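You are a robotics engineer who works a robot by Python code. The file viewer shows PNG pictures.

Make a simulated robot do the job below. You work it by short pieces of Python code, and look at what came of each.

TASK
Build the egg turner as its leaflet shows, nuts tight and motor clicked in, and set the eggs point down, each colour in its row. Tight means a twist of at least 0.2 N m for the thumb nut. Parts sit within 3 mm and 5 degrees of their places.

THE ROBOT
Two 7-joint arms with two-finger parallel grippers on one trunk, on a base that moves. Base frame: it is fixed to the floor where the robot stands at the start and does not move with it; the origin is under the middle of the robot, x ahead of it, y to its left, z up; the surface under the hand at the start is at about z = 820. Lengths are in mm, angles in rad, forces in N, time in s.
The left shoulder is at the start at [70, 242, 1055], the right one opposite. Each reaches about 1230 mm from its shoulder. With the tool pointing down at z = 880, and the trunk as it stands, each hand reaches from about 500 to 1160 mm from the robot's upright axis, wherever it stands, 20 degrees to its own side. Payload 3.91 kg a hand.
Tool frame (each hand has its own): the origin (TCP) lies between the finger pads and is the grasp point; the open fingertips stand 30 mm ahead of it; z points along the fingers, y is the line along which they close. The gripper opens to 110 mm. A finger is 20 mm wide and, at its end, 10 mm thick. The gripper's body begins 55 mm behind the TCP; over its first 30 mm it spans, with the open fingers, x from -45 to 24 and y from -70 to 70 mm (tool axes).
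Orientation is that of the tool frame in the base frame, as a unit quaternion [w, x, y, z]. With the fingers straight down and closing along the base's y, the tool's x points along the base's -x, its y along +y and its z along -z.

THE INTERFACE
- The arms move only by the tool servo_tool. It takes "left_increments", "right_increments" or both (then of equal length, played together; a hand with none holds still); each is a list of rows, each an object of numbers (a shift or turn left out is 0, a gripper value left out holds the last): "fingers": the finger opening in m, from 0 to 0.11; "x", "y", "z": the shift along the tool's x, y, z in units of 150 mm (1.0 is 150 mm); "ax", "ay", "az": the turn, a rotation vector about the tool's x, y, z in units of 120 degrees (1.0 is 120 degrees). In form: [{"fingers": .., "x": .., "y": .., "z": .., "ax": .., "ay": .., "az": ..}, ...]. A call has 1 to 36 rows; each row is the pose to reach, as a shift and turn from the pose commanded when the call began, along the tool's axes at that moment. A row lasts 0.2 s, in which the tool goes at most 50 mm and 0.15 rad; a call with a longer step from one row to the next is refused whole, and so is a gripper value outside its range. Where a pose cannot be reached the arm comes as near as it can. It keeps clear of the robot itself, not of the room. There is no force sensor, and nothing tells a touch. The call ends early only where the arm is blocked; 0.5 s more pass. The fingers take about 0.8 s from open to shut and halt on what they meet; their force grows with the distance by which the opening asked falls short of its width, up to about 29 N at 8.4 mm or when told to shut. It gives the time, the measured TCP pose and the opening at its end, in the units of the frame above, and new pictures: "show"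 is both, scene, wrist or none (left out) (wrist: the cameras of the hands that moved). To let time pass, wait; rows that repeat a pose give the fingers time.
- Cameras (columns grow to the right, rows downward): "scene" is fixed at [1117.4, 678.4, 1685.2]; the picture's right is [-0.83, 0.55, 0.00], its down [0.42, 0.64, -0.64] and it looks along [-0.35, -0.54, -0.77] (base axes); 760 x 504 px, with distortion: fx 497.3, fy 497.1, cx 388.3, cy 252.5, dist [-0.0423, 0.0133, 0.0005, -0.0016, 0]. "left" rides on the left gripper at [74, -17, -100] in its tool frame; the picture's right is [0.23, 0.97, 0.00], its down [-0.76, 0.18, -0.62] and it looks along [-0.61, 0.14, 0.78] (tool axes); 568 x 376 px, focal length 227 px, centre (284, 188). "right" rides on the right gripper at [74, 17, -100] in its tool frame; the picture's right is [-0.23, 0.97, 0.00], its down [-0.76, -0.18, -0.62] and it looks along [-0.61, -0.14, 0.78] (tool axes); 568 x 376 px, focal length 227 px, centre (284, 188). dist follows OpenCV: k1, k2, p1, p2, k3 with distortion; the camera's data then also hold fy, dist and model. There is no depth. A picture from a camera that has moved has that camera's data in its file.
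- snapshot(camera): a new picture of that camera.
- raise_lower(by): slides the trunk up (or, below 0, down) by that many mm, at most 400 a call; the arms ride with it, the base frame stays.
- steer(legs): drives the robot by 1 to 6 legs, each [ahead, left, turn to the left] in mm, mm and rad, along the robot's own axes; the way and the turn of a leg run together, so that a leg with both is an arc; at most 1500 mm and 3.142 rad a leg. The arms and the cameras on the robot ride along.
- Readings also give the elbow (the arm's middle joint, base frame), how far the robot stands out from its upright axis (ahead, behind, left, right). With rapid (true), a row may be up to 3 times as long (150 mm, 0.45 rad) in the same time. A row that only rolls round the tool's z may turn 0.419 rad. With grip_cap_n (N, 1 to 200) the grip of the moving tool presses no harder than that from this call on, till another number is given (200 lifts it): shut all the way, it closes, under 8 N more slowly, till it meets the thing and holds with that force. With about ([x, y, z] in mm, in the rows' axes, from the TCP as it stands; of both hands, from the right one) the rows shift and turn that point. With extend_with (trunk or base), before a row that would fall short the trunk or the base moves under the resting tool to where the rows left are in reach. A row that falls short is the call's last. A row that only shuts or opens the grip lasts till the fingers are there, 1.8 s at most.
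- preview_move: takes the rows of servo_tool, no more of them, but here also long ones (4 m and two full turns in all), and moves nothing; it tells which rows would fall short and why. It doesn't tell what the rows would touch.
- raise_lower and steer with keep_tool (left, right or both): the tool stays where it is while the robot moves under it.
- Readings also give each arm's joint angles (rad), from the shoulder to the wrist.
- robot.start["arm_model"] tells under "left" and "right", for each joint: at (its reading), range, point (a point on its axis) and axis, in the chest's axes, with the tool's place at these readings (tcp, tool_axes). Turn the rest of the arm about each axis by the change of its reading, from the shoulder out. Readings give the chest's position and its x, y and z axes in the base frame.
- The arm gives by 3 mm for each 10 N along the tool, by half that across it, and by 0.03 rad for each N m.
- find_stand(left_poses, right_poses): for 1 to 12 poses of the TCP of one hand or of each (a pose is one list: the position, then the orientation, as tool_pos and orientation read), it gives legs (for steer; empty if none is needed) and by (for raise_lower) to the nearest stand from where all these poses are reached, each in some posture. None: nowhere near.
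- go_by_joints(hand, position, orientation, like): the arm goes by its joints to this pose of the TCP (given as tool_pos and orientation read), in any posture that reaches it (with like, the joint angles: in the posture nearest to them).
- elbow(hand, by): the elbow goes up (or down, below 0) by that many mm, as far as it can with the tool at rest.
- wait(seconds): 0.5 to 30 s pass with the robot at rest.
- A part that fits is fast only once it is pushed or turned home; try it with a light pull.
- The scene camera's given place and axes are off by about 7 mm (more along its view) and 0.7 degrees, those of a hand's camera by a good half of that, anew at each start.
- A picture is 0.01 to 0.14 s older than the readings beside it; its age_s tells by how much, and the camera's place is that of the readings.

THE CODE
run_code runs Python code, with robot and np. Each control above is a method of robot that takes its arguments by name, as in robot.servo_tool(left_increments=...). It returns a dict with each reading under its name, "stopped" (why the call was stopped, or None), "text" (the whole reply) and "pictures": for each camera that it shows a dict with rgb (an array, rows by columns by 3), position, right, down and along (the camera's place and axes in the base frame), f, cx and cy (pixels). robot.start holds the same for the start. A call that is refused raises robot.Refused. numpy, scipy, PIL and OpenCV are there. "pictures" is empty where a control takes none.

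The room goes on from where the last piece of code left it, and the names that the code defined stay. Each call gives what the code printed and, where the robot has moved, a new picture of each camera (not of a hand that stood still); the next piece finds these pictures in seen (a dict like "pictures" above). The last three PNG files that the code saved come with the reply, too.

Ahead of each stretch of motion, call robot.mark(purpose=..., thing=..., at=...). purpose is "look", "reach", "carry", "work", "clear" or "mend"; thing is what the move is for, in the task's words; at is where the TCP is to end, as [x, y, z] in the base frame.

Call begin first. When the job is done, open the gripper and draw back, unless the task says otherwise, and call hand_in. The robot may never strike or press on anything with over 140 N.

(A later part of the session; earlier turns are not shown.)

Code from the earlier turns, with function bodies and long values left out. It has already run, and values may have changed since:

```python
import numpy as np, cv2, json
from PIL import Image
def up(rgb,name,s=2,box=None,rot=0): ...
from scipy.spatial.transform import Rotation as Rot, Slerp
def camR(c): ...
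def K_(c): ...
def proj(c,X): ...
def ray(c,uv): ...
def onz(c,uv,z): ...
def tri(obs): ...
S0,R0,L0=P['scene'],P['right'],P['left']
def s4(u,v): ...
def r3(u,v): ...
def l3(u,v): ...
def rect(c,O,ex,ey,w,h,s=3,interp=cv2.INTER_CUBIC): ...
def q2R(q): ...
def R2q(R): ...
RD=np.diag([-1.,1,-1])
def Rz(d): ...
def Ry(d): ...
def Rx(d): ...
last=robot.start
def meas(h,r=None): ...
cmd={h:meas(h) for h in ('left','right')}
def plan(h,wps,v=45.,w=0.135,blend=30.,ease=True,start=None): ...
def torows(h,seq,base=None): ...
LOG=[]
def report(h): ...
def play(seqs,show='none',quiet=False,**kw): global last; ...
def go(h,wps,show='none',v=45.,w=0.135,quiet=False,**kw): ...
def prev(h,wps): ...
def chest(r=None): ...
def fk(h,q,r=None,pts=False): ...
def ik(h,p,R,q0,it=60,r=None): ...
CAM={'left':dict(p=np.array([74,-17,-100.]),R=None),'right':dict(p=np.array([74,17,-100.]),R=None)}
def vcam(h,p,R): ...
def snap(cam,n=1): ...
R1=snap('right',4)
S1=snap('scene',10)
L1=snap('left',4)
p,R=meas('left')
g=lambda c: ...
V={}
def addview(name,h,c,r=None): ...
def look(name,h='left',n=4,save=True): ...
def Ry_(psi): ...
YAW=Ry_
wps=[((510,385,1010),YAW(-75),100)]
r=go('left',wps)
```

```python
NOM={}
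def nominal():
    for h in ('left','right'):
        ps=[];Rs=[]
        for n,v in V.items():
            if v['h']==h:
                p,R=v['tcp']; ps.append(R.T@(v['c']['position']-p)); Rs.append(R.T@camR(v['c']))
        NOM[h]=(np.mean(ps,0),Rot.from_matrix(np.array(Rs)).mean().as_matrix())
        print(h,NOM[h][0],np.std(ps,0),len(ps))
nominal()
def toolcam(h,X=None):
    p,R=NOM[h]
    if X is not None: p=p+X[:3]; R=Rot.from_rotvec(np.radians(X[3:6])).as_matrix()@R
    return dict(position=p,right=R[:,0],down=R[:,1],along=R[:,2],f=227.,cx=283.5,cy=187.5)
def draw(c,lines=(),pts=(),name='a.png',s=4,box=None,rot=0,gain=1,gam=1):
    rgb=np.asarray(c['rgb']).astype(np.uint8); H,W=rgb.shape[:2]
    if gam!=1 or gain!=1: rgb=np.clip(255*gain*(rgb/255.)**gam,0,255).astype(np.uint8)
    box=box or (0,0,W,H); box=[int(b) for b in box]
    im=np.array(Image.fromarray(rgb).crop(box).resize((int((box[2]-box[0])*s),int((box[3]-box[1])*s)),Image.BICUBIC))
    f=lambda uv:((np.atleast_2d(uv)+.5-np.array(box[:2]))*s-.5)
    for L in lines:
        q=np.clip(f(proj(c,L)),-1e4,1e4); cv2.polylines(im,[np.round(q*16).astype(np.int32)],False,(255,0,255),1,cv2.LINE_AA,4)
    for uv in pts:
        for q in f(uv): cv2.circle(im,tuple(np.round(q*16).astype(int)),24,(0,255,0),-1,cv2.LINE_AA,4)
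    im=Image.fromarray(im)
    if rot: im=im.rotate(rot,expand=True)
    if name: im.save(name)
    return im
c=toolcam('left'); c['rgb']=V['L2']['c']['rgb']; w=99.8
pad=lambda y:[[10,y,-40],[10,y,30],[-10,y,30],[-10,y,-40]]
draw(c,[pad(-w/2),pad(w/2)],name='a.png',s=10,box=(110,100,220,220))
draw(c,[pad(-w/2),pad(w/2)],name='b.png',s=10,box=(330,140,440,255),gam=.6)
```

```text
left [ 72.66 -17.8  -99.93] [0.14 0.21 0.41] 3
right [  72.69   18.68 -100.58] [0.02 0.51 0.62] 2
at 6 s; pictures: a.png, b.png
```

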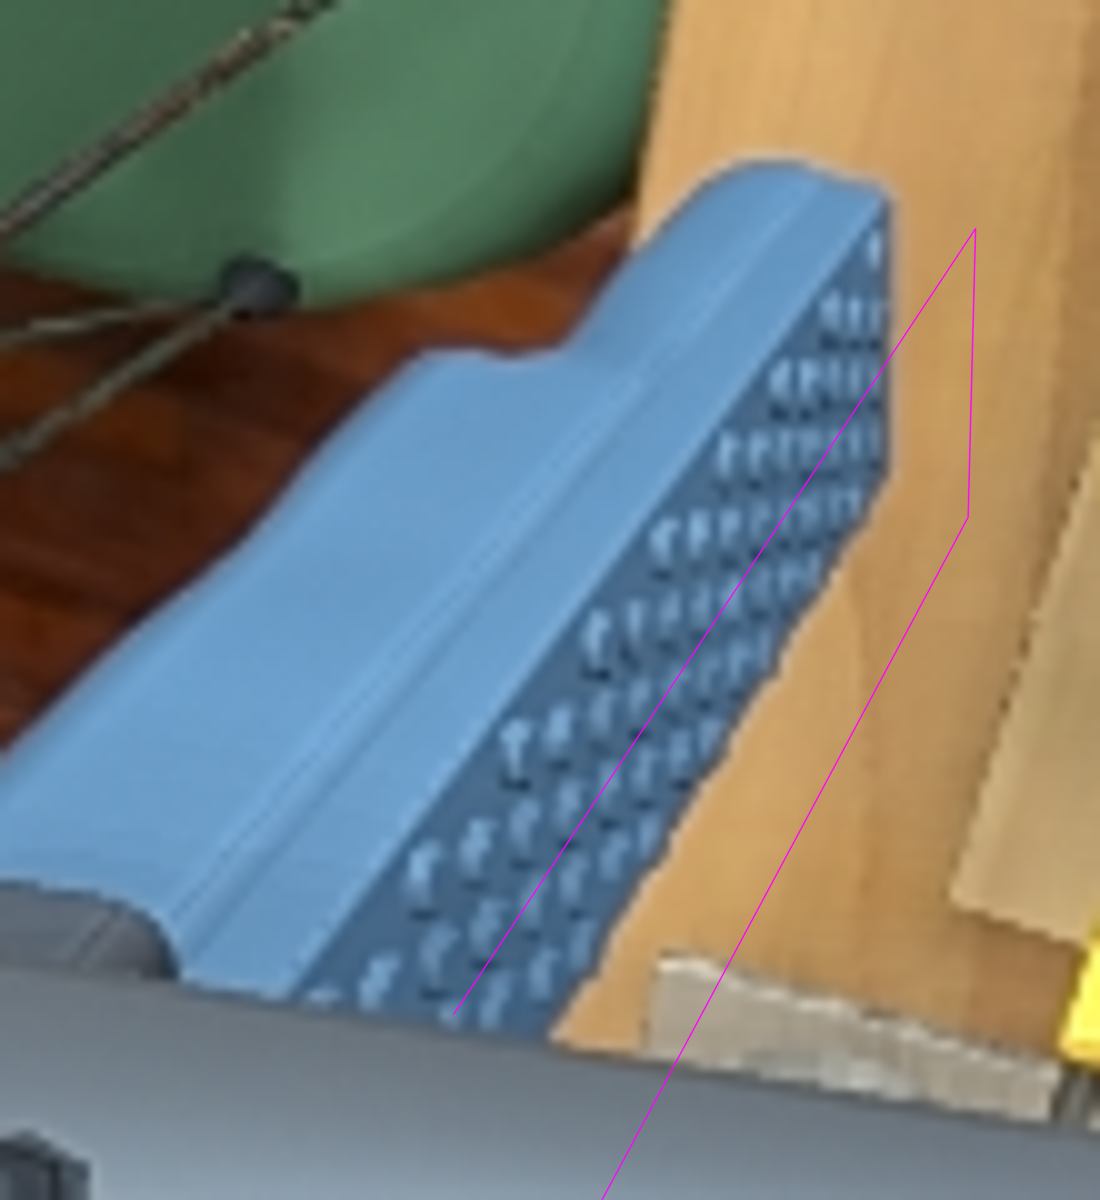

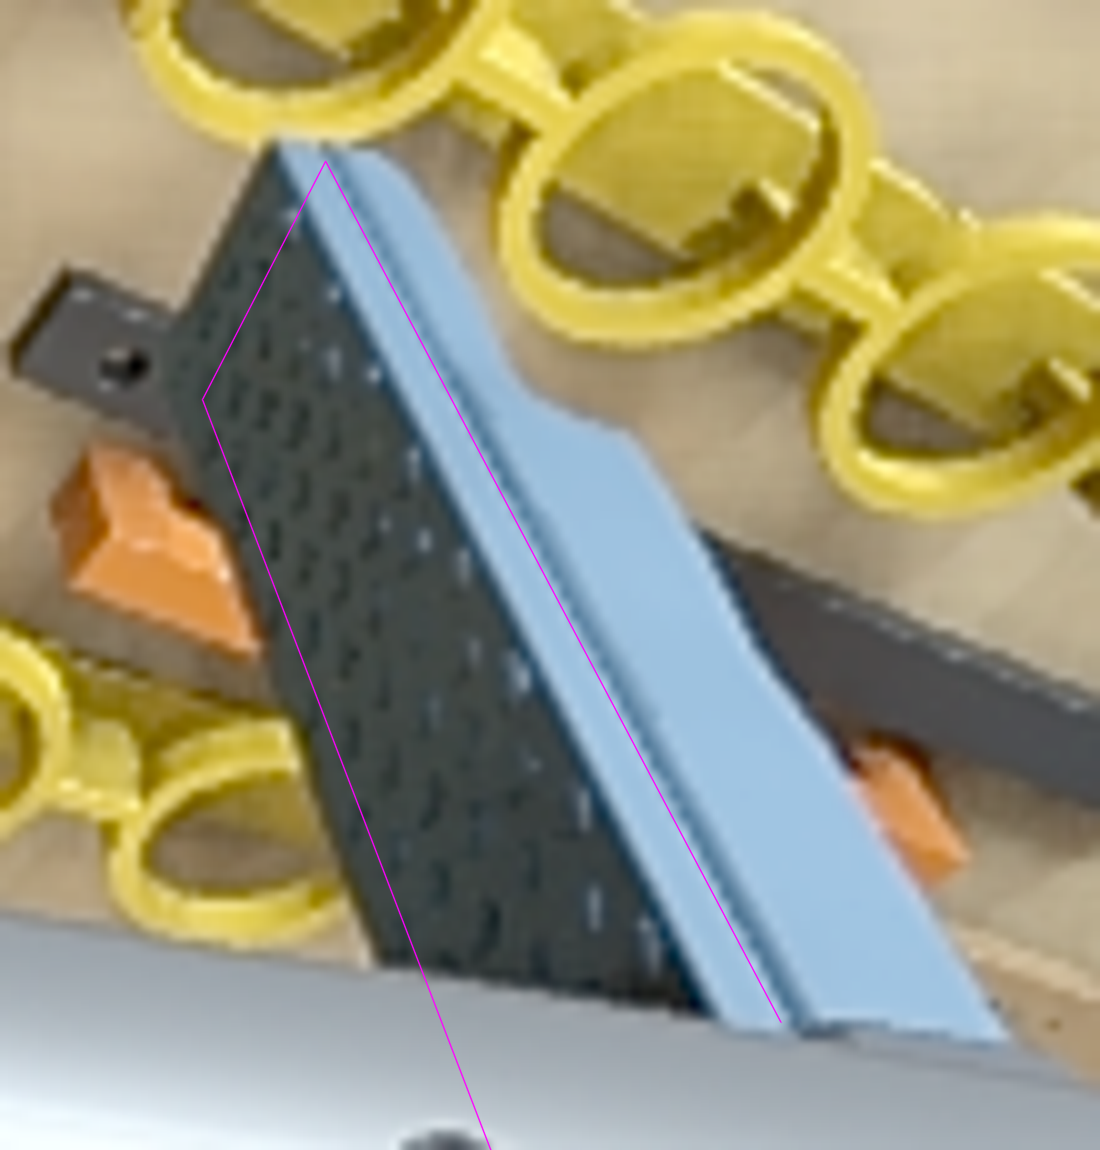

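```python
import scipy.sparse as sp
PR={}; PRI={}
def addp(n,v,sig=None,mean=None):
    PR[n]=np.array(v,float).ravel().copy()
    if sig is not None: PRI[n]=(np.array(v if mean is None else mean,float).ravel().copy(),np.broadcast_to(np.array(sig,float),PR[n].shape).copy())
addp('Xleft',np.zeros(6),[4,4,4,.5,.5,.5]); addp('Xright',np.zeros(6),[4,4,4,.5,.5,.5]); addp('Xscene',np.zeros(6),[8,8,8,.8,.8,.8])
def rv(d): return cv2.Rodrigues(np.radians(np.array(d,float)))[0]
def prep(n):
    v=V[n]
    if v['h']=='scene' or 'T' in v: return
    p,R=v['tcp']; pc,Rc=NOM[v['h']]; R2=camR(v['c'])@Rc.T; Rm=Rot.from_matrix(np.array([R,R2])).mean().as_matrix()
    p2=v['c']['position']-Rm@pc; v['T']=((p+p2)/2,Rm); addp('d'+n,np.zeros(6),[.4,.4,.4,.12,.12,.12])
def toolpose(n,Q=None):
    Q=Q or PR; p,R=V[n]['T']; d=Q['d'+n]; return p+d[:3],rv(d[3:])@R
SR=camR(S1)
def campose(n,Q=None):
    Q=Q or PR; h=V[n]['h']; X=Q['X'+h]
    if h=='scene': return S1['position']+X[:3],rv(X[3:])@SR
    p,R=toolpose(n,Q); pc,Rc=NOM[h]; return p+R@(pc+X[:3]),R@rv(X[3:])@Rc
def cam(n,Q=None):
    p,R=campose(n,Q); c=dict(V[n]['c']); c.update(position=p,right=R[:,0],down=R[:,1],along=R[:,2])
    if V[n]['h']!='scene': c.update(cx=283.5,cy=187.5)
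    return c
SD=S1['dist']
def pj(n,X,Q=None):
    p,R=campose(n,Q); Y=(np.atleast_2d(X)-p)@R; x=Y[:,0]/Y[:,2]; y=Y[:,1]/Y[:,2]
    if V[n]['h']!='scene': return np.c_[227*x+283.5,227*y+187.5]
    d=SD; r2=x*x+y*y; k=1+d[0]*r2+d[1]*r2**2
    return np.c_[497.3*(x*k+2*d[2]*x*y+d[3]*(r2+2*x*x))+388.3,497.1*(y*k+d[2]*(r2+2*y*y)+2*d[3]*x*y)+252.5]
OBS={}   # key -> dict(view,deps,fn,uv,nrm,sig)
def vdeps(n): return ['X'+V[n]['h']]+([] if V[n]['h']=='scene' else ['d'+n])
def ores(o,Q):
    e=pj(o['view'],o['fn'](Q),Q)-o['uv']
    return (e.ravel() if o['nrm'] is None else (e*o['nrm']).sum(1))/o['sig']
def solve(free=None,keys=None,it=8,verbose=True,c=2.):
    obs=[o for k,o in OBS.items() if keys is None or keys(k)]
    names=[n for n in PR if (free is None or n in free) and any(n in o['deps'] for o in obs)]
    obs=[o for o in obs if any(d in names for d in o['deps'])]
    off={};k=0
    for n in names: off[n]=k;k+=len(PR[n])
    for _ in range(it):
        H=np.zeros((k,k));g=np.zeros(k)
        for o in obs:
            r0=ores(o,PR); idx=[];J=[]
            for d in o['deps']:
                if d not in off: continue
                for i in range(len(PR[d])):
                    PR[d][i]+=1e-3; J.append((ores(o,PR)-r0)/1e-3); PR[d][i]-=1e-3; idx.append(off[d]+i)
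            J=np.array(J).T; w=1/(1+(r0/c)**2) if _>0 or o['nrm'] is not None else np.ones(len(r0))
            w=w*o.get('w',1)
            H[np.ix_(idx,idx)]+=J.T@(J*w[:,None]); g[idx]+=J.T@(w*r0)
        for n in names:
            s=slice(off[n],off[n]+len(PR[n]))
            if n in PRI: m,sg=PRI[n]; H[s,s]+=np.diag(1/sg**2); g[s]+=(PR[n]-m)/sg**2
        H+=1e-6*np.eye(k); dx=-np.linalg.solve(H,g)
        for n in names: PR[n]+=dx[off[n]:off[n]+len(PR[n])]
        if np.abs(dx).max()<5e-3: break
    C=np.sqrt(np.diag(np.linalg.inv(H))); SIG.update({n:C[off[n]:off[n]+len(PR[n])] for n in names})
    if verbose:
        for n in names: print(n,PR[n],'+-',SIG[n])
SIG={}
def pobs(name,view,uv,sig=.6):
    prep(view); OBS[('pt',name,view)]=dict(view=view,deps=vdeps(view)+[name],fn=lambda Q:Q[name][None],uv=np.array([uv],float),nrm=None,sig=sig)
def point(name,**kw):
    for n in kw: prep(n)
    X,_=tri([(cam(n),np.array(uv,float)) for n,uv in kw.items()]); addp(name,X)
    for n,uv in kw.items(): pobs(name,n,uv)
def s9(u,v,x0,y0): return (x0+u/9-.5,y0+v/9-.5)
point('hBn',S1=s9(1176,1046,425,230),L0=l3(934,203),L2=l3(1053,155))
point('hBf',S1=s4(1021,1008),L0=l3(853,564),L2=l3(1466,398))
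point('hAn',S1=s9(451,816,425,230),L0=l3(634,327),L2=l3(1026,528))
point('hAf',S1=s9(587,1224,325,245),L0=l3(643,627),L2=l3(1344,656))
point('n1',S1=s9(634,674,425,230),L0=l3(629,213),L2=l3(929,495))
point('n2',S1=s4(905,1110),L0=l3(843,646),L2=l3(1591,458))
point('n3',S1=s4(857,986),L0=l3(769,616),L2=l3(1451,533))
point('n4',S1=s4(740,966),L0=l3(711,644),L2=l3(1431,608))
point('r31',S1=s9(746,937,425,230),L0=l3(766,321),L2=l3(1091,407))
point('r32',S1=s9(517,1076,425,230),L0=l3(746,432),L2=l3(1196,476))
point('r33',S1=s9(283,1223,425,230),L0=l3(730,524),L2=l3(1290,533))
point('r21',S1=s9(416,436,425,230),L0=l3(448,180),L2=l3(857,614))
point('r11',S1=s9(1313,756,425,230),L2=l3(839,127))
point('r12',S1=s9(1100,580,425,230),L2=l3(771,306))
point('r13',S1=s9(895,410,425,230),L2=l3(720,443))
point('bc',S1=s9(632,152,425,230),L2=l3(616,571))
point('wLo',S1=s9(1622,678,228,192),L1=(540/6-.5,800/6-.5))
point('wLi',S1=s9(1566,622,228,192),L1=(449/6-.5,794/6-.5))
point('pcL',S1=s9(1640,826,228,192),L1=(703/6-.5,688/6-.5))
def fobs(view,w,uvs):
    prep(view); Xt=np.array([[10,-w/2,30],[-10,-w/2,30],[10,w/2,30],[-10,w/2,30]])
    def fn(Q): p,R=toolpose(view,Q); return p+Xt@R.T
    OBS[('fing',view)]=dict(view=view,deps=vdeps(view),fn=fn,uv=np.array(uvs),nrm=None,sig=.5)
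fobs('L2',99.8,[(198.3,119.0),(198.4,148.0),(357.0,153.7),(345.3,176.0)])
solve()
for k,o in OBS.items():
    e=ores(o,PR)*o['sig']
    if np.abs(e).max()>.7: print(k,e)
```

```text
Xleft [-1.66  4.24  1.43 -0.1  -0.06 -0.11] +- [0.56 0.73 0.49 0.2  0.2  0.23]
Xscene [-0.83 -0.28  1.99 -0.6   0.62 -0.84] +- [7.11 6.15 6.62 0.4  0.35 0.26]
dL0 [-0.01  0.1   0.02  0.03 -0.01  0.02] +- [0.38 0.38 0.39 0.11 0.12 0.1 ]
dL2 [ 0.   -0.07 -0.04  0.02  0.01 -0.01] +- [0.38 0.39 0.39 0.12 0.12 0.1 ]
hBn [560.41 451.61 830.11] +- [1.02 0.76 3.69]
hBf [780.37 464.86 830.14] +- [2.61 1.35 3.32]
hAn [652.64 315.97 830.03] +- [1.68 1.71 3.46]
hAf [872.42 330.67 831.99] +- [3.32 2.14 3.5 ]
n1 [595.81 313.3  837.47] +- [1.28 1.66 3.49]
n2 [853.52 473.76 835.79] +- [3.14 1.61 3.36]
n3 [836.49 417.05 836.26] +- [3.01 1.61 3.35]
n4 [874.35 380.48 836.73] +- [3.31 1.88 3.43]
r31 [628.47 384.92 845.25] +- [1.49 1.15 3.32]
r32 [692.58 382.35 845.47] +- [1.95 1.26 3.18]
r33 [756.34 380.96 845.83] +- [2.41 1.45 3.18]
r21 [598.24 237.37 847.09] +- [1.4  2.36 3.39]
r11 [488.91 423.73 846.46] +- [0.81 0.86 4.25]
r12 [493.   360.3  846.01] +- [0.89 1.56 4.17]
r13 [497.51 296.62 846.68] +- [1.05 2.27 3.98]
bc [478.34 186.72 826.56] +- [1.56 3.57 4.27]
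dL1 [ 0.01 -0.03  0.01 -0.02 -0.   -0.  ] +- [0.4  0.39 0.4  0.11 0.12 0.12]
wLo [708.97 157.35 880.65] +- [2.3  3.11 3.33]
wLi [711.06 137.93 882.57] +- [2.34 3.3  3.31]
pcL [703.19 161.85 820.05] +- [2.3  3.28 4.1 ]
('pt', 'r31', 'L0') [0.82 0.31]
('pt', 'r31', 'L2') [-0.79  0.66]
('pt', 'pcL', 'S1') [0.31 0.94]
('fing', 'L2') [ 0.15 -0.37 -0.04  0.36  0.16 -0.66 -0.34  1.45]
at 6 s; pictures: none, as the robot has not moved
```

```python
from scipy.ndimage import map_coordinates, gaussian_filter
def gmask(n):
    v=V[n]
    if 'mask' in v: return v['mask']
    m=np.ones(v['c']['rgb'].shape[:2],np.uint8)
    if v['h']!='scene':
        c=toolcam(v['h'],PR['X'+v['h']]); w=v['w']
        body=[(0,225),(20,222),(45,196),(85,188),(449,242),(495,300),(568,345),(568,376),(0,376)] if v['h']=='left' else [(0,345),(70,300),(100,240),(478,182),(510,200),(523,240),(568,265),(568,376),(0,376)]
        cv2.fillPoly(m,[np.array(body,np.int32)],0)
        for s in(-1,1):
            for z0,z1,t in((-55,8,17),(5,30.5,11),(-55,-33,24)):
                X=[[x,s*(w/2+y),z] for x in(-10.5,10.5) for y in(0,t) for z in(z0,z1)]
                cv2.fillConvexPoly(m,cv2.convexHull(np.round(proj(c,X)).astype(np.int32)),0)
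        m=cv2.erode(m,np.ones((5,5),np.uint8))
    m[:2]=0;m[-2:]=0;m[:,:2]=0;m[:,-2:]=0
    v['mask']=m; return m
def gimg(n):
    v=V[n]
    if 'g' not in v: v['g']=gaussian_filter(np.asarray(v['c']['rgb'],float),(.5,.5,0))
    return v['g']
def edges(key,view,curve,ts,deps,search=2.,thr=6.,sig=.35,vis=None,step=1.5):
    prep(view); ts=np.array(ts,float)
    X=curve(PR,ts); p,R=campose(view); front=((X-p)@R[:,2])>20
    uv=pj(view,X); tg=pj(view,curve(PR,ts+1e-3))-uv; tg/=np.linalg.norm(tg,axis=1)[:,None]+1e-12; nr=np.c_[-tg[:,1],tg[:,0]]
    m=gmask(view); H,W=m.shape; ui=np.round(np.clip(uv,-5,1e4)).astype(int)
    ok=front&(ui[:,0]>=0)&(ui[:,0]<W)&(ui[:,1]>=0)&(ui[:,1]<H); ok[ok]=m[ui[ok,1],ui[ok,0]]>0
    if vis is not None: ok&=vis(X,p,ts)
    lastuv=None
    for i in np.where(ok)[0]:
        if lastuv is not None and np.linalg.norm(uv[i]-lastuv)<step: ok[i]=False
        else: lastuv=uv[i]
    OBS.pop(('e',key,view),None)
    if ok.sum()<2: return 0
    ts,uv,nr,tg=ts[ok],uv[ok],nr[ok],tg[ok]
    s=np.arange(-search-.75,search+.76,.125); g=gimg(view); prof=0
    for a in(-.7,0,.7):
        Pp=uv[:,None]+s[None,:,None]*nr[:,None]+a*tg[:,None]
        prof=prof+np.stack([map_coordinates(g[...,k],[Pp[...,1],Pp[...,0]],order=1,mode='nearest') for k in range(3)],-1)/3
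    d=np.linalg.norm(prof[:,10:]-prof[:,:-10],axis=2)/1.25; ss=s[5:-5]
    pk=np.zeros_like(d,bool); pk[:,1:-1]=(d[:,1:-1]>=d[:,2:])&(d[:,1:-1]>d[:,:-2])
    sc=d*pk*np.exp(-.5*(ss/(search*.8))**2); j=sc.argmax(1); i=np.arange(len(j)); good=(sc[i,j]>0)&(d[i,j]>thr)
    if good.sum()<2: return 0
    wv=np.clip(d-.8*d[i,j][:,None],0,None)*(np.abs(ss[None]-ss[j][:,None])<=.76); o=(wv*ss).sum(1)/(wv.sum(1)+1e-9)
    t2=ts[good]
    OBS[('e',key,view)]=dict(view=view,deps=vdeps(view)+list(deps),fn=lambda Q:curve(Q,t2),uv=(uv+o[:,None]*nr)[good],nrm=nr[good],sig=sig,w=min(1,12/good.sum())**.5*.5)
    return good.sum()
def frame(Q,n):
    v=Q[n]
    return v[:3],(Rz_(v[3]) if len(v)==4 else Rz_(v[3])@rv([v[4],v[5],0]))
def Rz_(d):
    a=np.radians(d);c,s=np.cos(a),np.sin(a); return np.array([[c,-s,0],[s,c,0],[0,0,1]])
def W(n,X,Q=None):
    o,R=frame(Q or PR,n); return o+np.atleast_2d(np.array(X,float))@R.T
def circ(obj,cf): # cf(Q)->(cx,cy,cz,r)
    def f(Q,t):
        x,y,z,r=cf(Q); return W(obj,np.c_[x+r*np.cos(t),y+r*np.sin(t),z+0*t],Q)
    return f
def seg(obj,sf):
    def f(Q,t):
        a,b=sf(Q); a=np.array(a,float); return W(obj,a+t[:,None]*(np.array(b,float)-a),Q)
    return f
TC=np.linspace(0,2*np.pi,64,endpoint=False); TS=np.linspace(.04,.96,40)
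MOD={}  # object -> list of (key,curve,ts,deps,vis)
def fit_edges(objs,views,search=2.):
    for ob in objs:
        for key,cv,ts,deps,vis in MOD[ob]:
            for v in views: edges((ob,key),v,cv,ts,deps,search=search,vis=vis)
def show(view,objs,name='a.png',s=4,box=None,gam=1,det=True,extra=(),rot=0):
    prep(view)
    L=[cv(PR,np.linspace(0,1,8) if ts.max()<=1 else np.linspace(0,2*np.pi,40)) for ob in objs for key,cv,ts,deps,vis in MOD[ob]]
    pts=[o['uv'] for k,o in OBS.items() if k[0]=='e' and k[2]==view and k[1][0] in objs] if det else []
    return draw(cam(view),L+list(extra),pts,name,s,box,gam=gam,rot=rot)
# cradle: origin at top of the middle ring, +x toward the crank
addp('cr',[63.5,22.5,18.],[3,3,3])
def mkcradle(n,pose):
    addp(n,pose); MOD[n]=[]
    for i in(-1,0,1):
        MOD[n].append((('o',i),circ(n,lambda Q,i=i:(i*Q['cr'][0],0,0,Q['cr'][1])),TC,[n,'cr'],lambda X,p,t:np.abs(np.sin(t))>.25))
        MOD[n].append((('i',i),circ(n,lambda Q,i=i:(i*Q['cr'][0],0,0,Q['cr'][2])),TC,[n,'cr'],lambda X,p,t:np.abs(np.sin(t))>.25))
mkcradle('C1',[*PR['r12'],-86.1]); mkcradle('C3',[*PR['r32'],178.2]); mkcradle('C2',[662,238.5,846,1.])
addp('st',[122,9.,110.2,3.5],[3,2,2,1])
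def mkstrip(n,pose):
    addp(n,pose); MOD[n]=[]
    for s in(-1,1):
        MOD[n].append((('l',s),seg(n,lambda Q,s=s:((-Q['st'][0],s*Q['st'][1],0),(Q['st'][0],s*Q['st'][1],0))),TS,[n,'st'],lambda X,p,t,s=s,n=n:((p-X)@frame(PR,n)[1][:,1])*s<0))
        MOD[n].append((('e',s),seg(n,lambda Q,s=s:((s*Q['st'][0],-Q['st'][1],0),(s*Q['st'][0],Q['st'][1],0))),np.linspace(.15,.85,8),[n,'st'],lambda X,p,t,s=s,n=n:((p-X)@frame(PR,n)[1][:,0])*s<0))
        MOD[n].append((('lb',s),seg(n,lambda Q,s=s:((-Q['st'][0],s*Q['st'][1],-Q['sth'][0]),(Q['st'][0],s*Q['st'][1],-Q['sth'][0]))),TS,[n,'st','sth'],lambda X,p,t,s=s,n=n:((p-X)@frame(PR,n)[1][:,1])*s>0))
        MOD[n].append((('eb',s),seg(n,lambda Q,s=s:((s*Q['st'][0],-Q['st'][1],-Q['sth'][0]),(s*Q['st'][0],Q['st'][1],-Q['sth'][0]))),np.linspace(.15,.85,8),[n,'st','sth'],lambda X,p,t,s=s,n=n:((p-X)@frame(PR,n)[1][:,0])*s>0))
        MOD[n].append((('h',s),circ(n,lambda Q,s=s:(s*Q['st'][2],0,0,Q['st'][3])),TC,[n,'st'],None))
addp('sth',[5.],[2])
for n,a,b in(('SA','hAn','hAf'),('SB','hBn','hBf')):
    d=PR[b]-PR[a]; mkstrip(n,[*(PR[a]+PR[b])/2,np.degrees(np.arctan2(d[1],d[0]))])
addp('nu',[12,2.7,11],[2,1,3])
def mknut(n,p):
    addp(n,[*p,0],[1e3,1e3,1e3,1e-3]); fac=lambda X,p,t:(p-X)[:,0]*np.cos(t)+(p-X)[:,1]*np.sin(t)
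    MOD[n]=[('o',circ(n,lambda Q:(0,0,0,Q['nu'][0])),TC,[n,'nu'],lambda X,p,t:fac(X,p,t)<0),('b',circ(n,lambda Q:(0,0,-Q['nu'][2],Q['nu'][0])),TC,[n,'nu'],lambda X,p,t:fac(X,p,t)>0),('h',circ(n,lambda Q:(0,0,0,Q['nu'][1])),TC,[n,'nu'],None)]
for i in(1,2,3,4): mknut('N%d'%i,PR['n%d'%i])
objs=['C1','C2','C3','SA','SB','N1','N2','N3','N4']
for srch in(3,2,1.5):
    fit_edges(objs,['L0','L1','L2','S1'],srch); solve(keys=lambda k:k[0]!='pt' or k[1] in('bc','wLo','wLi','pcL','hAn','hAf','hBn','hBf'),verbose=srch==1.5,it=4)
show('L2',objs,'a.png',5,(195,0,555,240)); show('S1',objs,'b.png',7,(370,235,610,455))
```

```text
Xleft [-1.21  3.49  1.55 -0.2  -0.19 -0.4 ] +- [0.35 0.45 0.45 0.11 0.1  0.19]
Xscene [-3.03 -1.14  8.93 -0.28  0.47 -0.45] +- [4.05 3.25 3.65 0.16 0.15 0.2 ]
dL0 [ 0.38 -0.03 -0.49 -0.02 -0.03  0.07] +- [0.31 0.33 0.3  0.09 0.09 0.07]
dL2 [-0.1   0.41  0.47  0.05 -0.11  0.01] +- [0.31 0.34 0.34 0.1  0.1  0.07]
hBn [560.42 451.94 831.46] +- [0.76 0.64 2.41]
hBf [780.51 466.41 831.74] +- [1.8  1.11 2.11]
hAn [653.76 316.48 830.68] +- [1.25 1.13 2.31]
hAf [874.02 332.35 833.26] +- [2.34 1.53 2.19]
bc [479.76 185.1  825.55] +- [1.23 2.39 2.91]
dL1 [-0.27 -0.38 -0.01 -0.14  0.03 -0.02] +- [0.31 0.33 0.3  0.09 0.09 0.07]
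wLo [710.78 156.34 879.92] +- [1.76 1.98 2.17]
wLi [713.01 136.82 881.78] +- [1.81 2.09 2.15]
pcL [705.07 160.87 819.  ] +- [1.78 2.06 2.7 ]
cr [64.37 22.51 18.36] +- [0.35 0.13 0.11]
C1 [492.86 358.38 842.82 -85.69] +- [0.42 0.64 1.74 0.21]
C3 [693.31 382.98 844.31 178.83] +- [1.14 0.74 1.76 0.21]
C2 [663.62 242.33 847.48   2.59] +- [1.16 1.2  1.75 0.24]
st [124.32   8.66 109.91   3.44] +- [0.68 0.08 0.6  0.08]
sth [8.18] +- [0.49]
SA [764.26 323.54 832.22   3.66] +- [1.55 1.09 1.89 0.21]
SB [670.48 459.   831.6    3.8 ] +- [1.04 0.68 1.85 0.2 ]
nu [12.94  2.86  9.8 ] +- [0.1  0.1  0.25]
N1 [597.3  313.3  838.35   0.  ] +- [0.75 0.82 1.79 0.  ]
N2 [853.91 475.2  837.96  -0.  ] +- [1.98 1.23 1.86 0.  ]
N3 [837.37 419.11 838.27   0.  ] +- [1.9  1.14 1.85 0.  ]
N4 [876.1  381.37 838.24  -0.  ] +- [2.1  1.3  1.88 0.  ]
at 6 s; pictures: a.png, b.png
```

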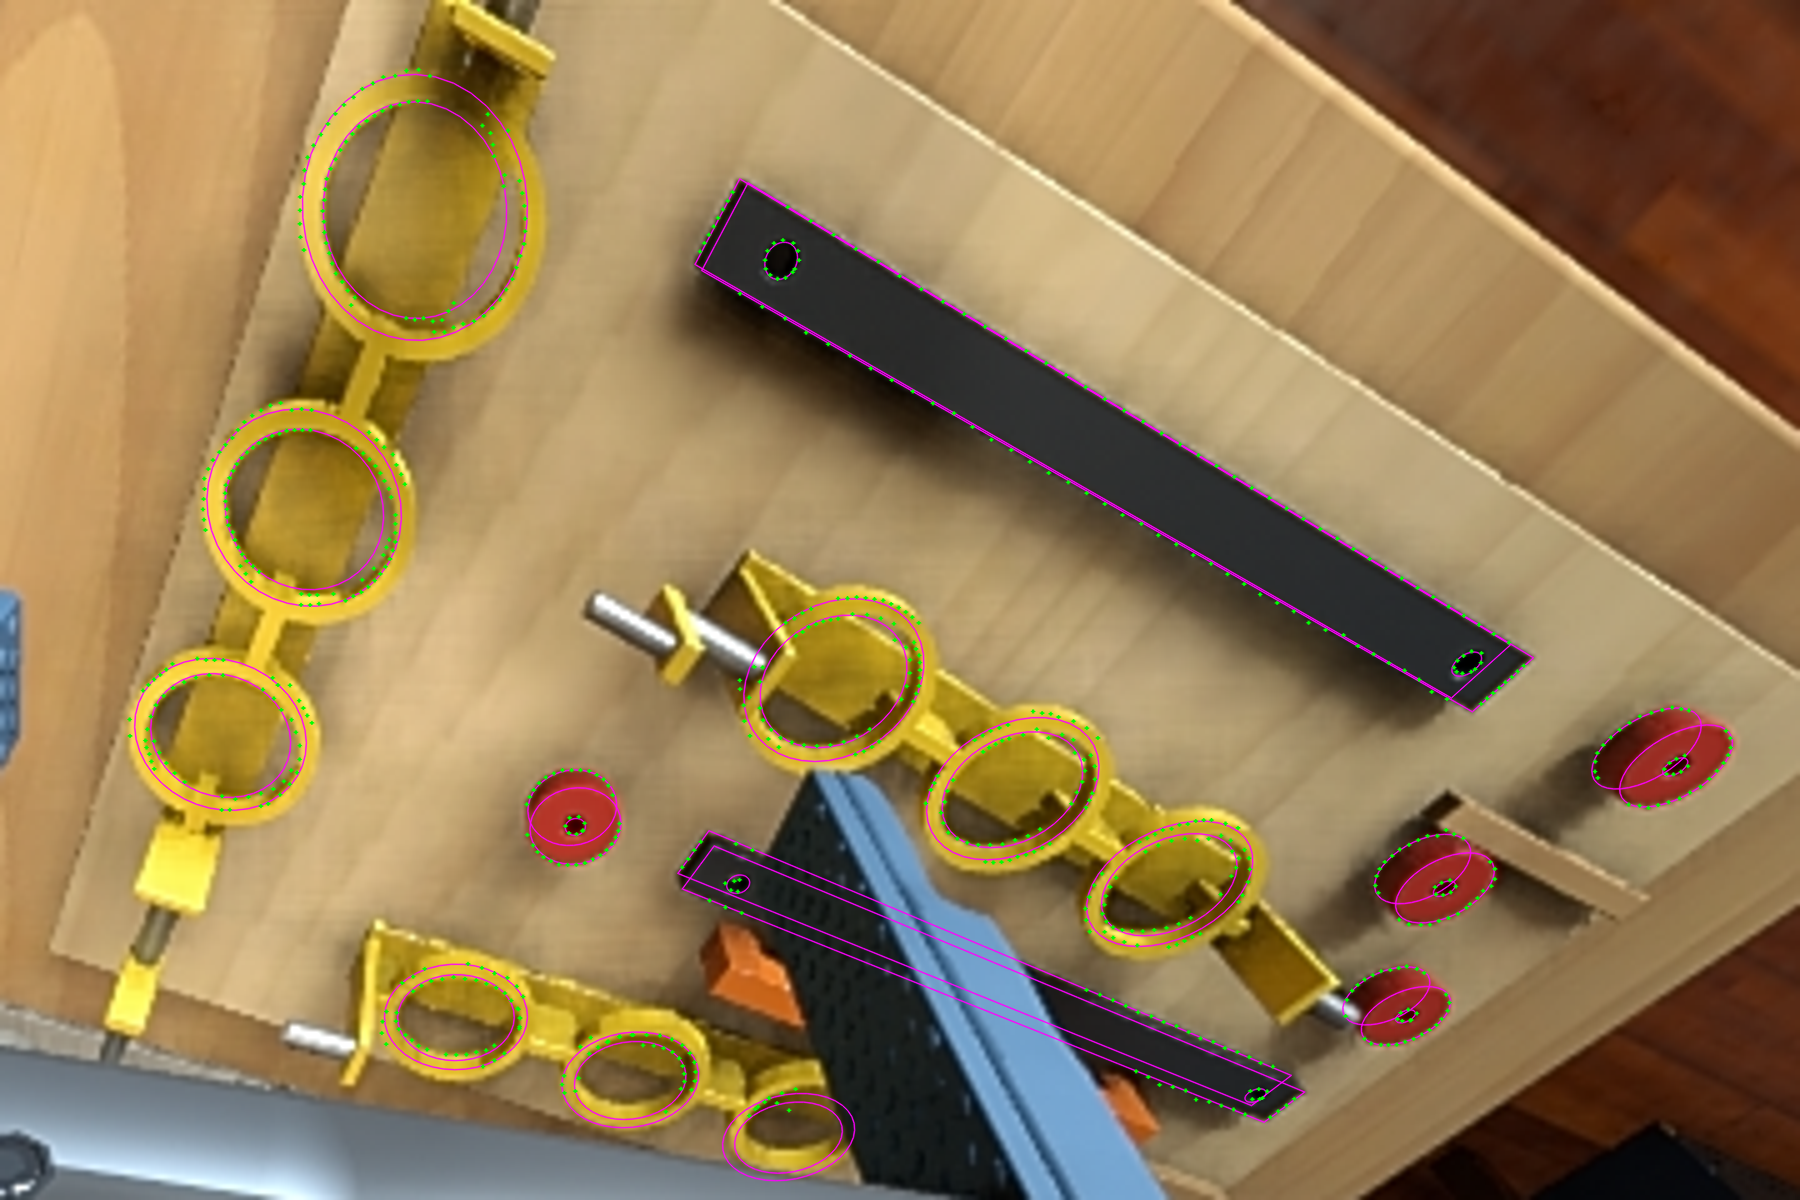

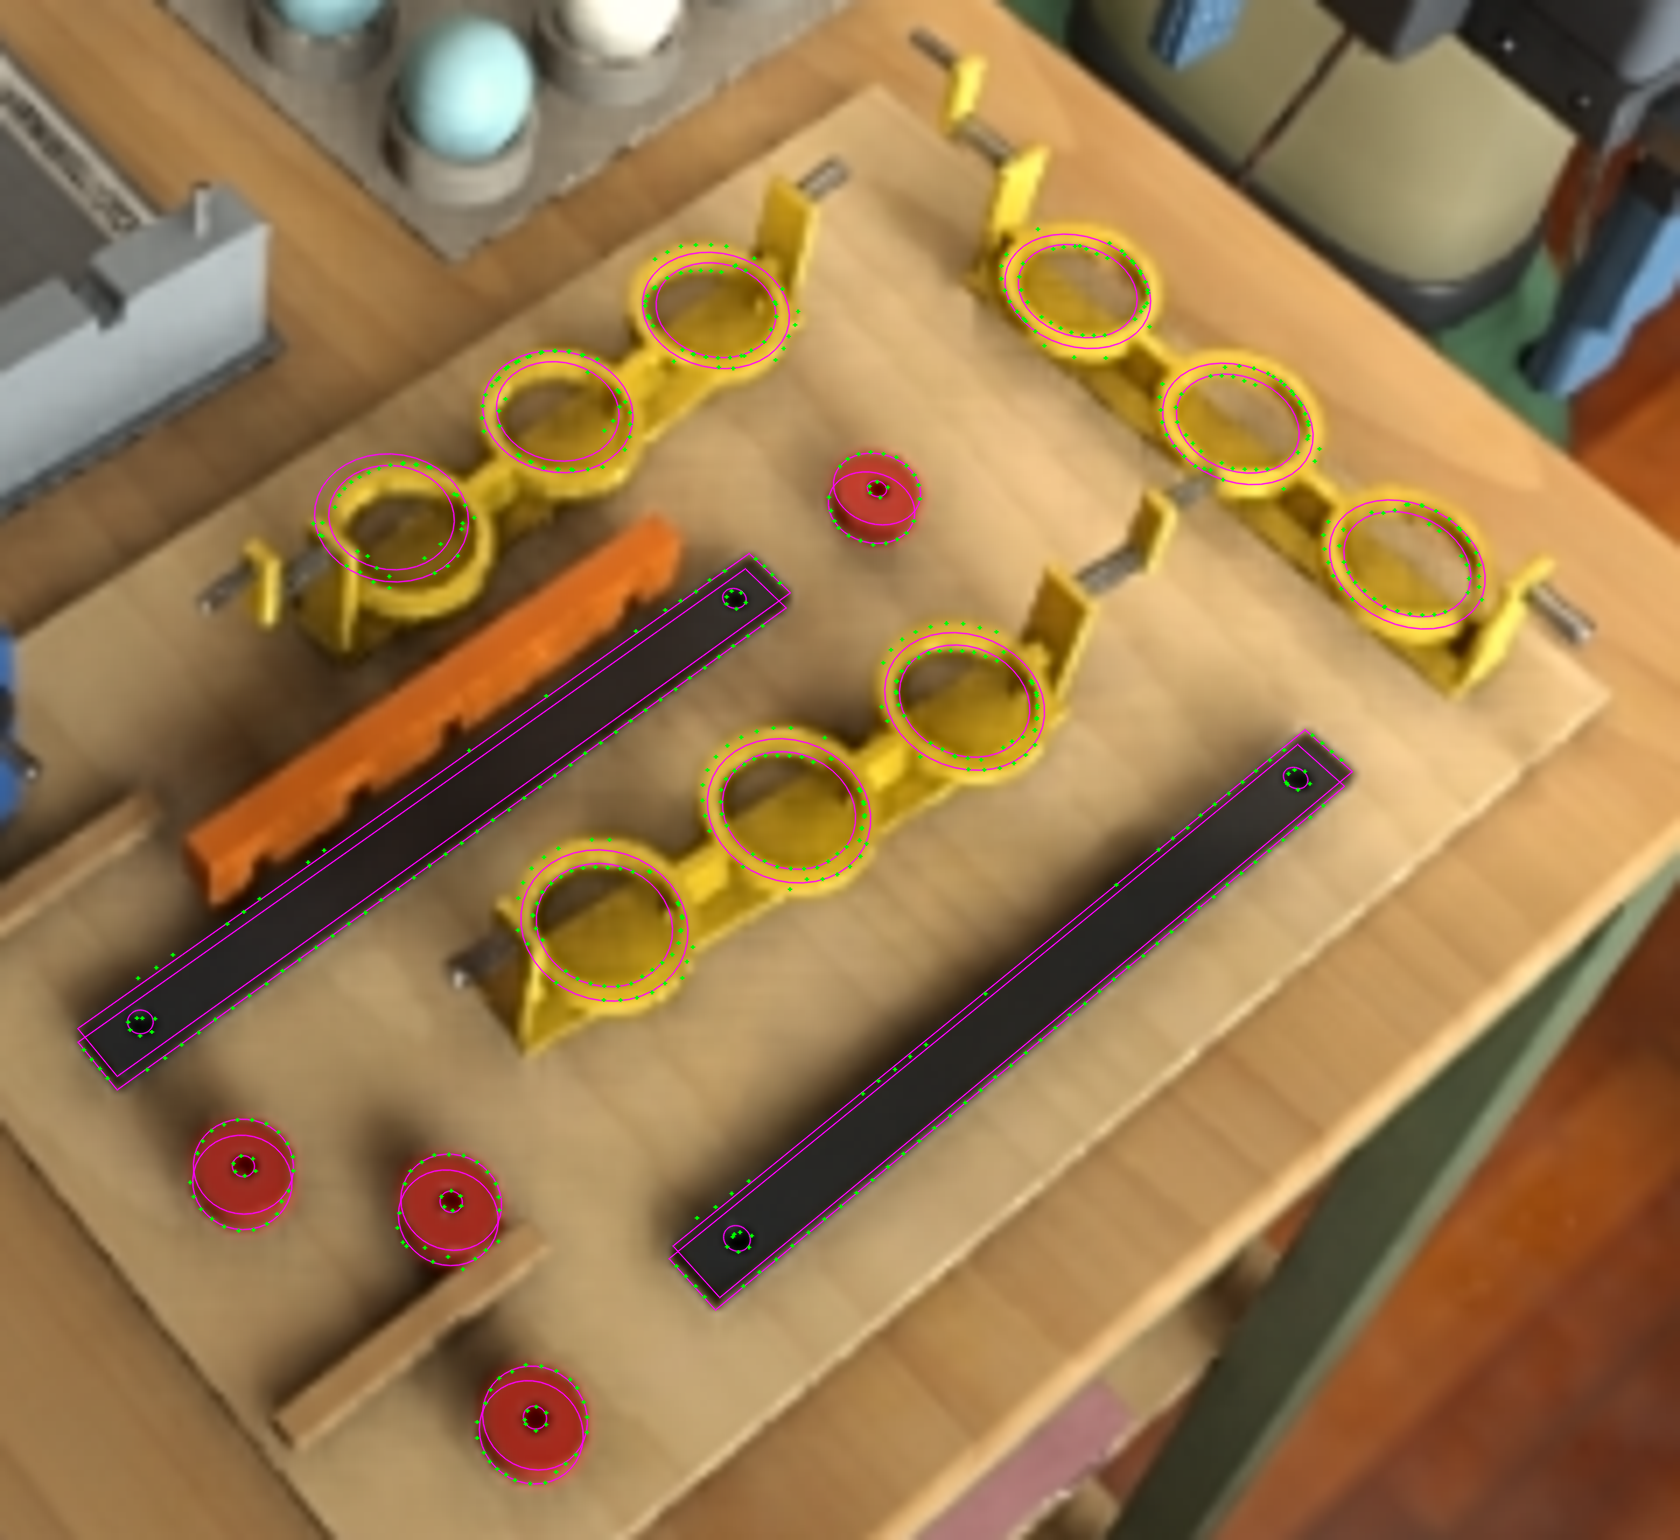

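```python
for k in [k for k in OBS if k[0]=='e' and k[1][0] in('C1','C2','C3')]: del OBS[k]
addp('cr',[64,25.3,20.3,7],[3,3,3,3])
def rad(n,X,p,t):
    R=frame(PR,n)[1]; return ((p-X)@R[:,0])*np.cos(t)+((p-X)@R[:,1])*np.sin(t)
def mkcradle(n,pose,sig=None):
    addp(n,pose,sig); MOD[n]=[]; side=lambda t:np.abs(np.sin(t))>.3
    for i in(-1,0,1):
        for key,ri,zb,sg in(('ot',1,0,-1),('ob',1,1,1),('it',2,0,1),('ib',2,1,-1)):
            MOD[n].append(((key,i),circ(n,lambda Q,i=i,ri=ri,zb=zb:(i*Q['cr'][0],0,-zb*Q['cr'][3],Q['cr'][ri])),TC,[n,'cr'],lambda X,p,t,sg=sg,n=n:side(t)&(rad(n,X,p,t)*sg>0)))
mkcradle('C1',[493.5,359,847,-85.9]); mkcradle('C3',[693.3,383,847.5,178.5]); mkcradle('C2',[662.5,244,847.5,5.8])
KEEP=lambda k:k[0]!='pt' or k[1] in KP
KP={'bc','wLo','wLi','pcL','hAn','hAf','hBn','hBf'}
for srch in(3,2):
    fit_edges(['C1','C2','C3'],['L0','L1','L2','S1'],srch); solve(free=['C1','C2','C3','cr'],keys=KEEP,verbose=False,it=4)
for srch in(1.5,1.5):
    fit_edges(objs,['L0','L1','L2','S1'],srch); solve(keys=KEEP,verbose=False,it=4)
solve(keys=KEEP,it=1)
show('L2',objs,'a.png',5,(195,0,555,240))
cS=cam('S1')
for nm,uv in dict(wLo_n=(1622,678),wLi_n=(1566,622),wLo_f=(668,1212),wLi_f=(628,1158),wRi_n=(1110,146),wRo_n=(1062,100),wRi_f=(215,577),wRo_f=(178,535),sLn=(1537,688),sLf=(718,1152),sRn=(1032,150),sRf=(261,526),
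   nL1a=(1442,775),nL1b=(1402,798),nL2a=(1190,922),nL2b=(1148,945),nL3a=(922,1075),nL3b=(878,1098),nR1a=(940,228),nR1b=(900,245),nR2a=(698,345),nR2b=(655,365),nR3a=(452,466),nR3b=(408,486)).items(): print(nm,onz(cS,s9(*uv,228,192),881))
```

```text
Xleft [-1.54  4.37  0.99 -0.07 -0.03 -0.06] +- [0.32 0.41 0.41 0.1  0.1  0.17]
Xscene [-4.62 -2.17  7.96 -0.39  0.34 -0.62] +- [3.75 2.83 3.41 0.13 0.13 0.18]
dL0 [ 0.41  0.1  -0.45 -0.01 -0.01  0.03] +- [0.3  0.32 0.29 0.08 0.09 0.07]
dL2 [ 0.13  0.3   0.22  0.04 -0.09  0.01] +- [0.31 0.33 0.34 0.1  0.1  0.07]
hBn [560.61 451.73 831.13] +- [0.73 0.61 2.34]
hBf [780.57 464.92 831.31] +- [1.74 1.04 2.03]
hAn [653.28 315.47 829.75] +- [1.22 1.09 2.26]
hAf [873.33 330.33 832.35] +- [2.25 1.42 2.08]
bc [478.43 183.96 823.71] +- [1.21 2.35 2.88]
dL1 [-0.53 -0.39  0.21 -0.12  0.03  0.  ] +- [0.3  0.32 0.3  0.08 0.09 0.07]
wLo [709.47 154.51 879.2 ] +- [1.7  1.92 2.13]
wLi [711.59 134.91 881.11] +- [1.74 2.02 2.11]
pcL [703.54 158.92 818.3 ] +- [1.69 1.97 2.56]
cr [63.8  24.23 19.99  7.54] +- [0.33 0.13 0.11 0.16]
C1 [494.3  358.86 848.16 -86.41] +- [0.39 0.58 1.64 0.19]
C3 [693.27 382.48 847.98 178.6 ] +- [1.09 0.68 1.66 0.19]
C2 [662.94 244.8  848.09   6.64] +- [1.1  1.11 1.66 0.2 ]
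st [124.36   8.72 109.71   3.48] +- [0.66 0.08 0.58 0.08]
sth [7.63] +- [0.48]
SA [763.57 322.   831.07   3.43] +- [1.49 1.   1.8  0.19]
SB [670.59 458.13 831.19   3.46] +- [0.99 0.63 1.77 0.18]
nu [12.98  2.87  9.72] +- [0.1  0.1  0.24]
N1 [596.59 312.52 837.3    0.  ] +- [0.72 0.77 1.72 0.  ]
N2 [853.87 473.32 837.39  -0.  ] +- [1.9  1.14 1.77 0.  ]
N3 [837.1  417.33 837.57   0.  ] +- [1.82 1.05 1.76 0.  ]
N4 [875.63 379.41 837.34  -0.  ] +- [2.02 1.19 1.78 0.  ]
wLo_n [710.66 156.58 881.  ]
wLi_n [711.74 135.38 881.  ]
wLo_f [963.05 161.86 881.  ]
wLi_f [963.83 145.01 881.  ]
wRi_n [717.53 -61.71 881.  ]
wRo_n [719.   -83.44 881.  ]
wRi_f [970.08 -55.93 881.  ]
wRo_f [972.03 -73.18 881.  ]
sLn [728.8  147.93 881.  ]
sLf [947.11 154.44 881.  ]
sRn [735.01 -71.75 881.  ]
sRf [954.28 -64.63 881.  ]
nL1a [761.42 156.73 881.  ]
nL1b [772.69 157.11 881.  ]
nL2a [831.14 159.56 881.  ]
nL2b [842.2  159.68 881.  ]
nL3a [901.   161.69 881.  ]
nL3b [911.86 161.55 881.  ]
nR1a [768.88 -60.44 881.  ]
nR1b [780.31 -60.87 881.  ]
nR2a [839.14 -58.67 881.  ]
nR2b [851.16 -58.61 881.  ]
nR3a [907.65 -56.38 881.  ]
nR3b [919.35 -56.47 881.  ]
at 6 s; pictures: a.png
```

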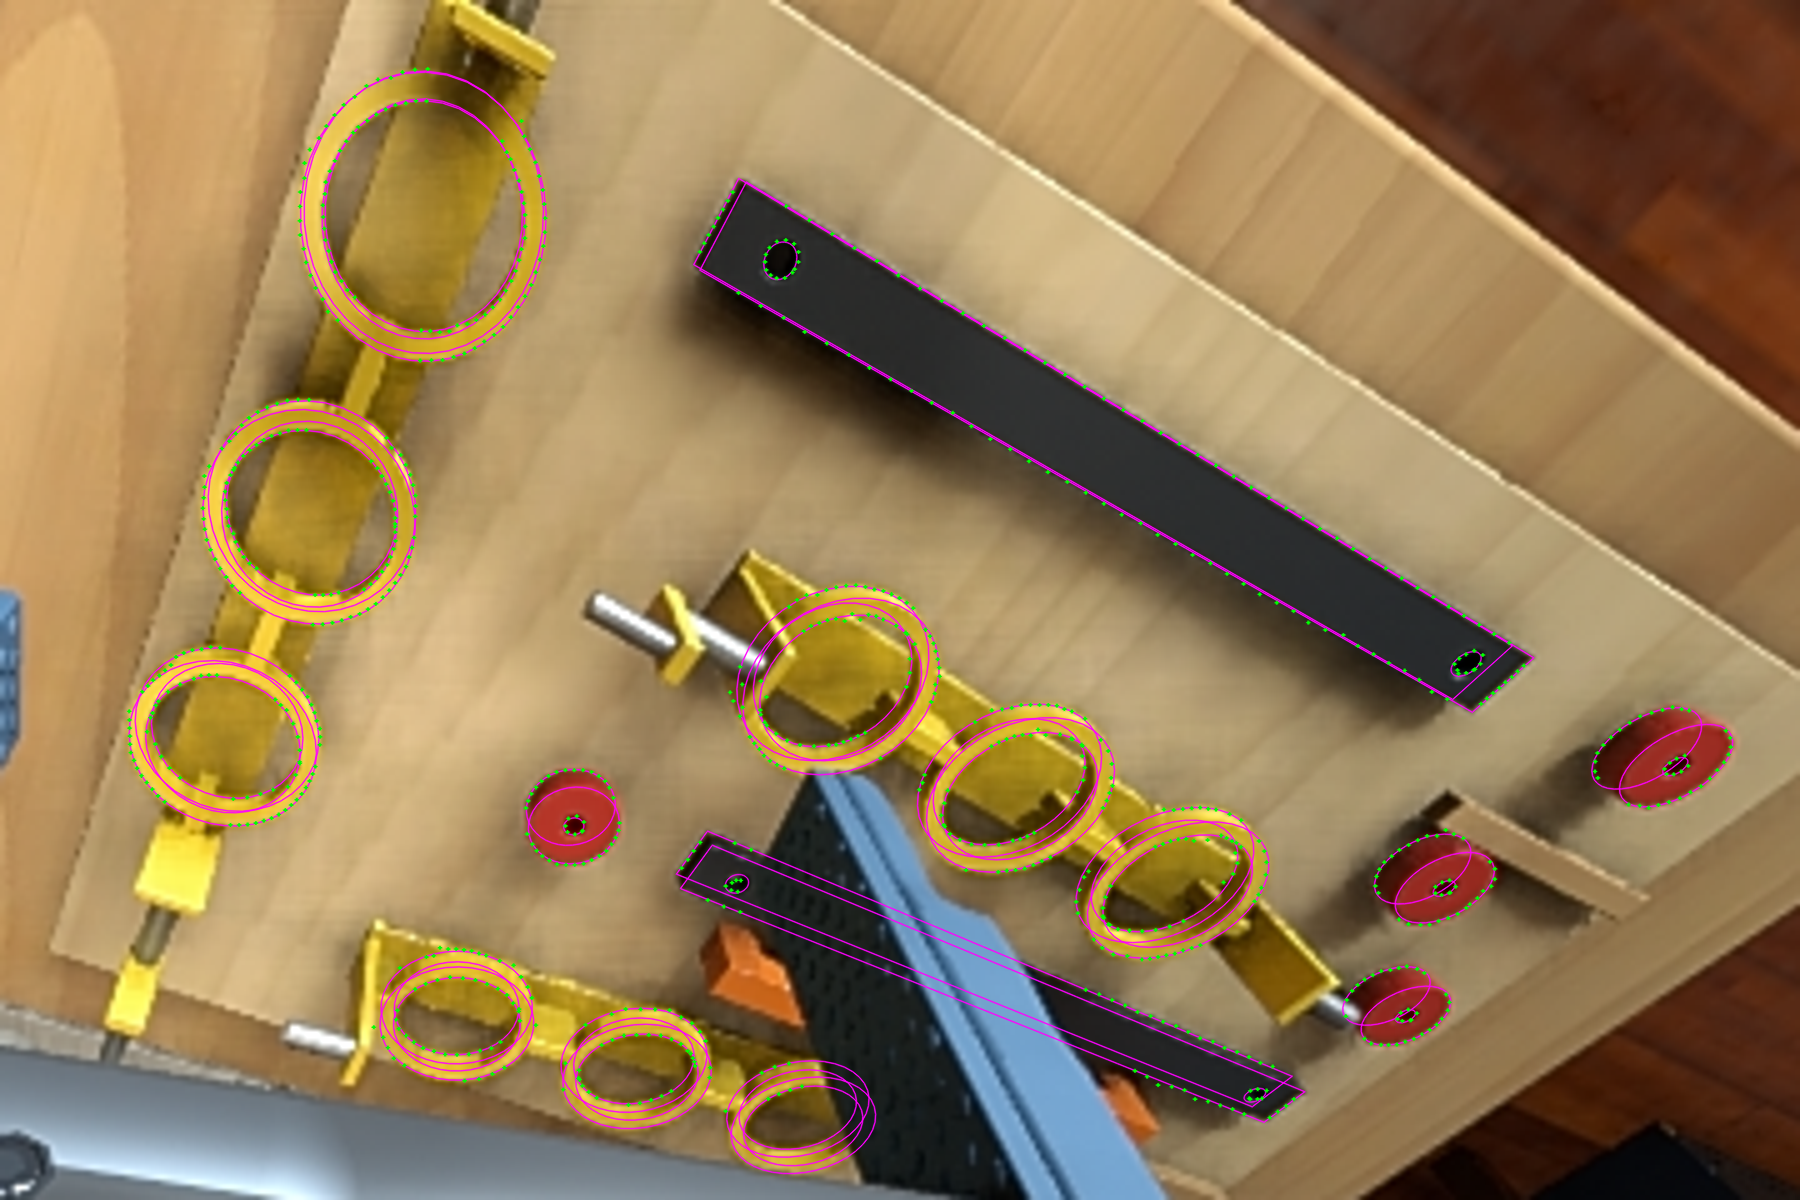

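```python
def cz(u,v,s,x0,y0): return np.array([x0+u/s-.5,y0+v/s-.5])
def loc(ob,X): o,R=frame(PR,ob); return (np.array(X)-o)@R
def T3(ob=None,**kw):
    X,res=tri([(cam(n),np.array(uv,float)) for n,uv in kw.items()]); return (loc(ob,X) if ob else X),res
print('pin tip',T3('C3',L1=cz(1592,312,6,0,0),S1=s9(1065,660,425,230),L2=cz(592,603,5,195,0)))
print('crank top',T3('C3',L1=cz(1569,438,6,0,0),S1=s9(995,693,425,230),L2=cz(683,665,5,195,0)))
print('plate top',T3('C3',L1=cz(1548,548,6,0,0),S1=s9(882,797,425,230),L2=cz(775,672,5,195,0)))
print('far plate top',T3('C3',L1=cz(1438,1192,6,0,0),S1=s9(176,1237,425,230),L2=cz(1309,1002,5,195,0)))
print('axle tip',T3('C3',L1=cz(1432,1240,6,0,0),S1=s9(92,1293,425,230),L2=cz(1357,1017,5,195,0)))
print('C2 axle tip',T3('C2',L1=cz(768,63,6,0,0),S1=s9(588,260,425,230),L2=cz(287,1033,5,195,0)))
print('C2 plate top',T3('C2',L1=cz(790,207,6,0,0),S1=s9(527,293,425,230),L2=cz(355,1065,5,195,0)))
# base: origin at wall-top level between the four studs
addp('F',[841.3,41.5,881,1.7]); addp('fx',[110,9.5,126,70,5.5,57,110,17,2.5],[2,2,3,2,2,4,2,4,1]) # wall y, half thick, half len, pitch, half notch, height, stud x, stud h, stud r
MOD['F']=[]
def vside(ax,s): return lambda X,p,t:((p-X)@frame(PR,'F')[1][:,ax])*s>0
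for w_ in(-1,1):
    for s in(-1,1):
        for j in range(4):
            def sf(Q,w_=w_,s=s,j=j):
                f=Q['fx']; xs=[-f[2],-f[3]-f[4],-f[3]+f[4],-f[4],f[4],f[3]-f[4],f[3]+f[4],f[2]]; y=w_*f[0]+s*f[1]
                return (xs[2*j],y,0),(xs[2*j+1],y,0)
            MOD['F'].append((('top',w_,s,j),seg('F',sf),np.linspace(.08,.92,16),['F','fx'],None))
        MOD['F'].append((('end',w_,s),seg('F',lambda Q,w_=w_,s=s:((s*Q['fx'][2],w_*Q['fx'][0]-Q['fx'][1],0),(s*Q['fx'][2],w_*Q['fx'][0]+Q['fx'][1],0))),np.linspace(.15,.85,8),['F','fx'],None))
        for j in(-1,0,1):
            MOD['F'].append((('notch',w_,s,j),seg('F',lambda Q,w_=w_,s=s,j=j:((j*Q['fx'][3]+s*Q['fx'][4],w_*Q['fx'][0]-Q['fx'][1],0),(j*Q['fx'][3]+s*Q['fx'][4],w_*Q['fx'][0]+Q['fx'][1],0))),np.linspace(.15,.85,8),['F','fx'],None))
        for s2 in(-1,1):
            def vis(X,p,t,s=s,s2=s2):
                R=frame(PR,'F')[1]; return (((p-X)@R[:,0])*s>0)|(((p-X)@R[:,1])*s2>0)
            MOD['F'].append((('vert',w_,s,s2),seg('F',lambda Q,w_=w_,s=s,s2=s2:((s*Q['fx'][2],w_*Q['fx'][0]+s2*Q['fx'][1],0),(s*Q['fx'][2],w_*Q['fx'][0]+s2*Q['fx'][1],-Q['fx'][5]))),np.linspace(.1,.8,12),['F','fx'],vis))
show('R0',['F'],'a.png',7,(265,50,510,230),rot=180,det=False); show('S1',['F'],'b.png',9,(228,192,418,352),det=False)
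```

```text
pin tip (array([145.19,   0.05,  42.89]), [array([-0.1,  0.3]), array([0.1, 0. ]), array([-0.2, -0. ])])
crank top (array([123.34,   0.2 ,  47.34]), [array([-0.4,  0.5]), array([0.2, 0. ]), array([-0.3, -0.3])])
plate top (array([96.14, -0.32, 27.82]), [array([0.7, 0.8]), array([0.5, 0.6]), array([-1.9,  1.6])])
far plate top (array([-95.97,  -0.52,  28.84]), [array([-0.4,  0.3]), array([0.2, 0.1]), array([-0.1, -0.4])])
axle tip (array([-117.05,   -1.7 ,   27.02]), [array([-0.1, -0.1]), array([0.4, 0.6]), array([-0.3,  0.7])])
C2 axle tip (array([-117.34,    0.44,   24.79]), [array([0.1, 0.4]), array([0., 0.]), array([-0.3,  0. ])])
C2 plate top (array([-95.79,  -0.34,  28.74]), [array([-0.3,  0. ]), array([0.1, 0. ]), array([ 0. , -0.1])])
at 6 s; pictures: a.png, b.png
```

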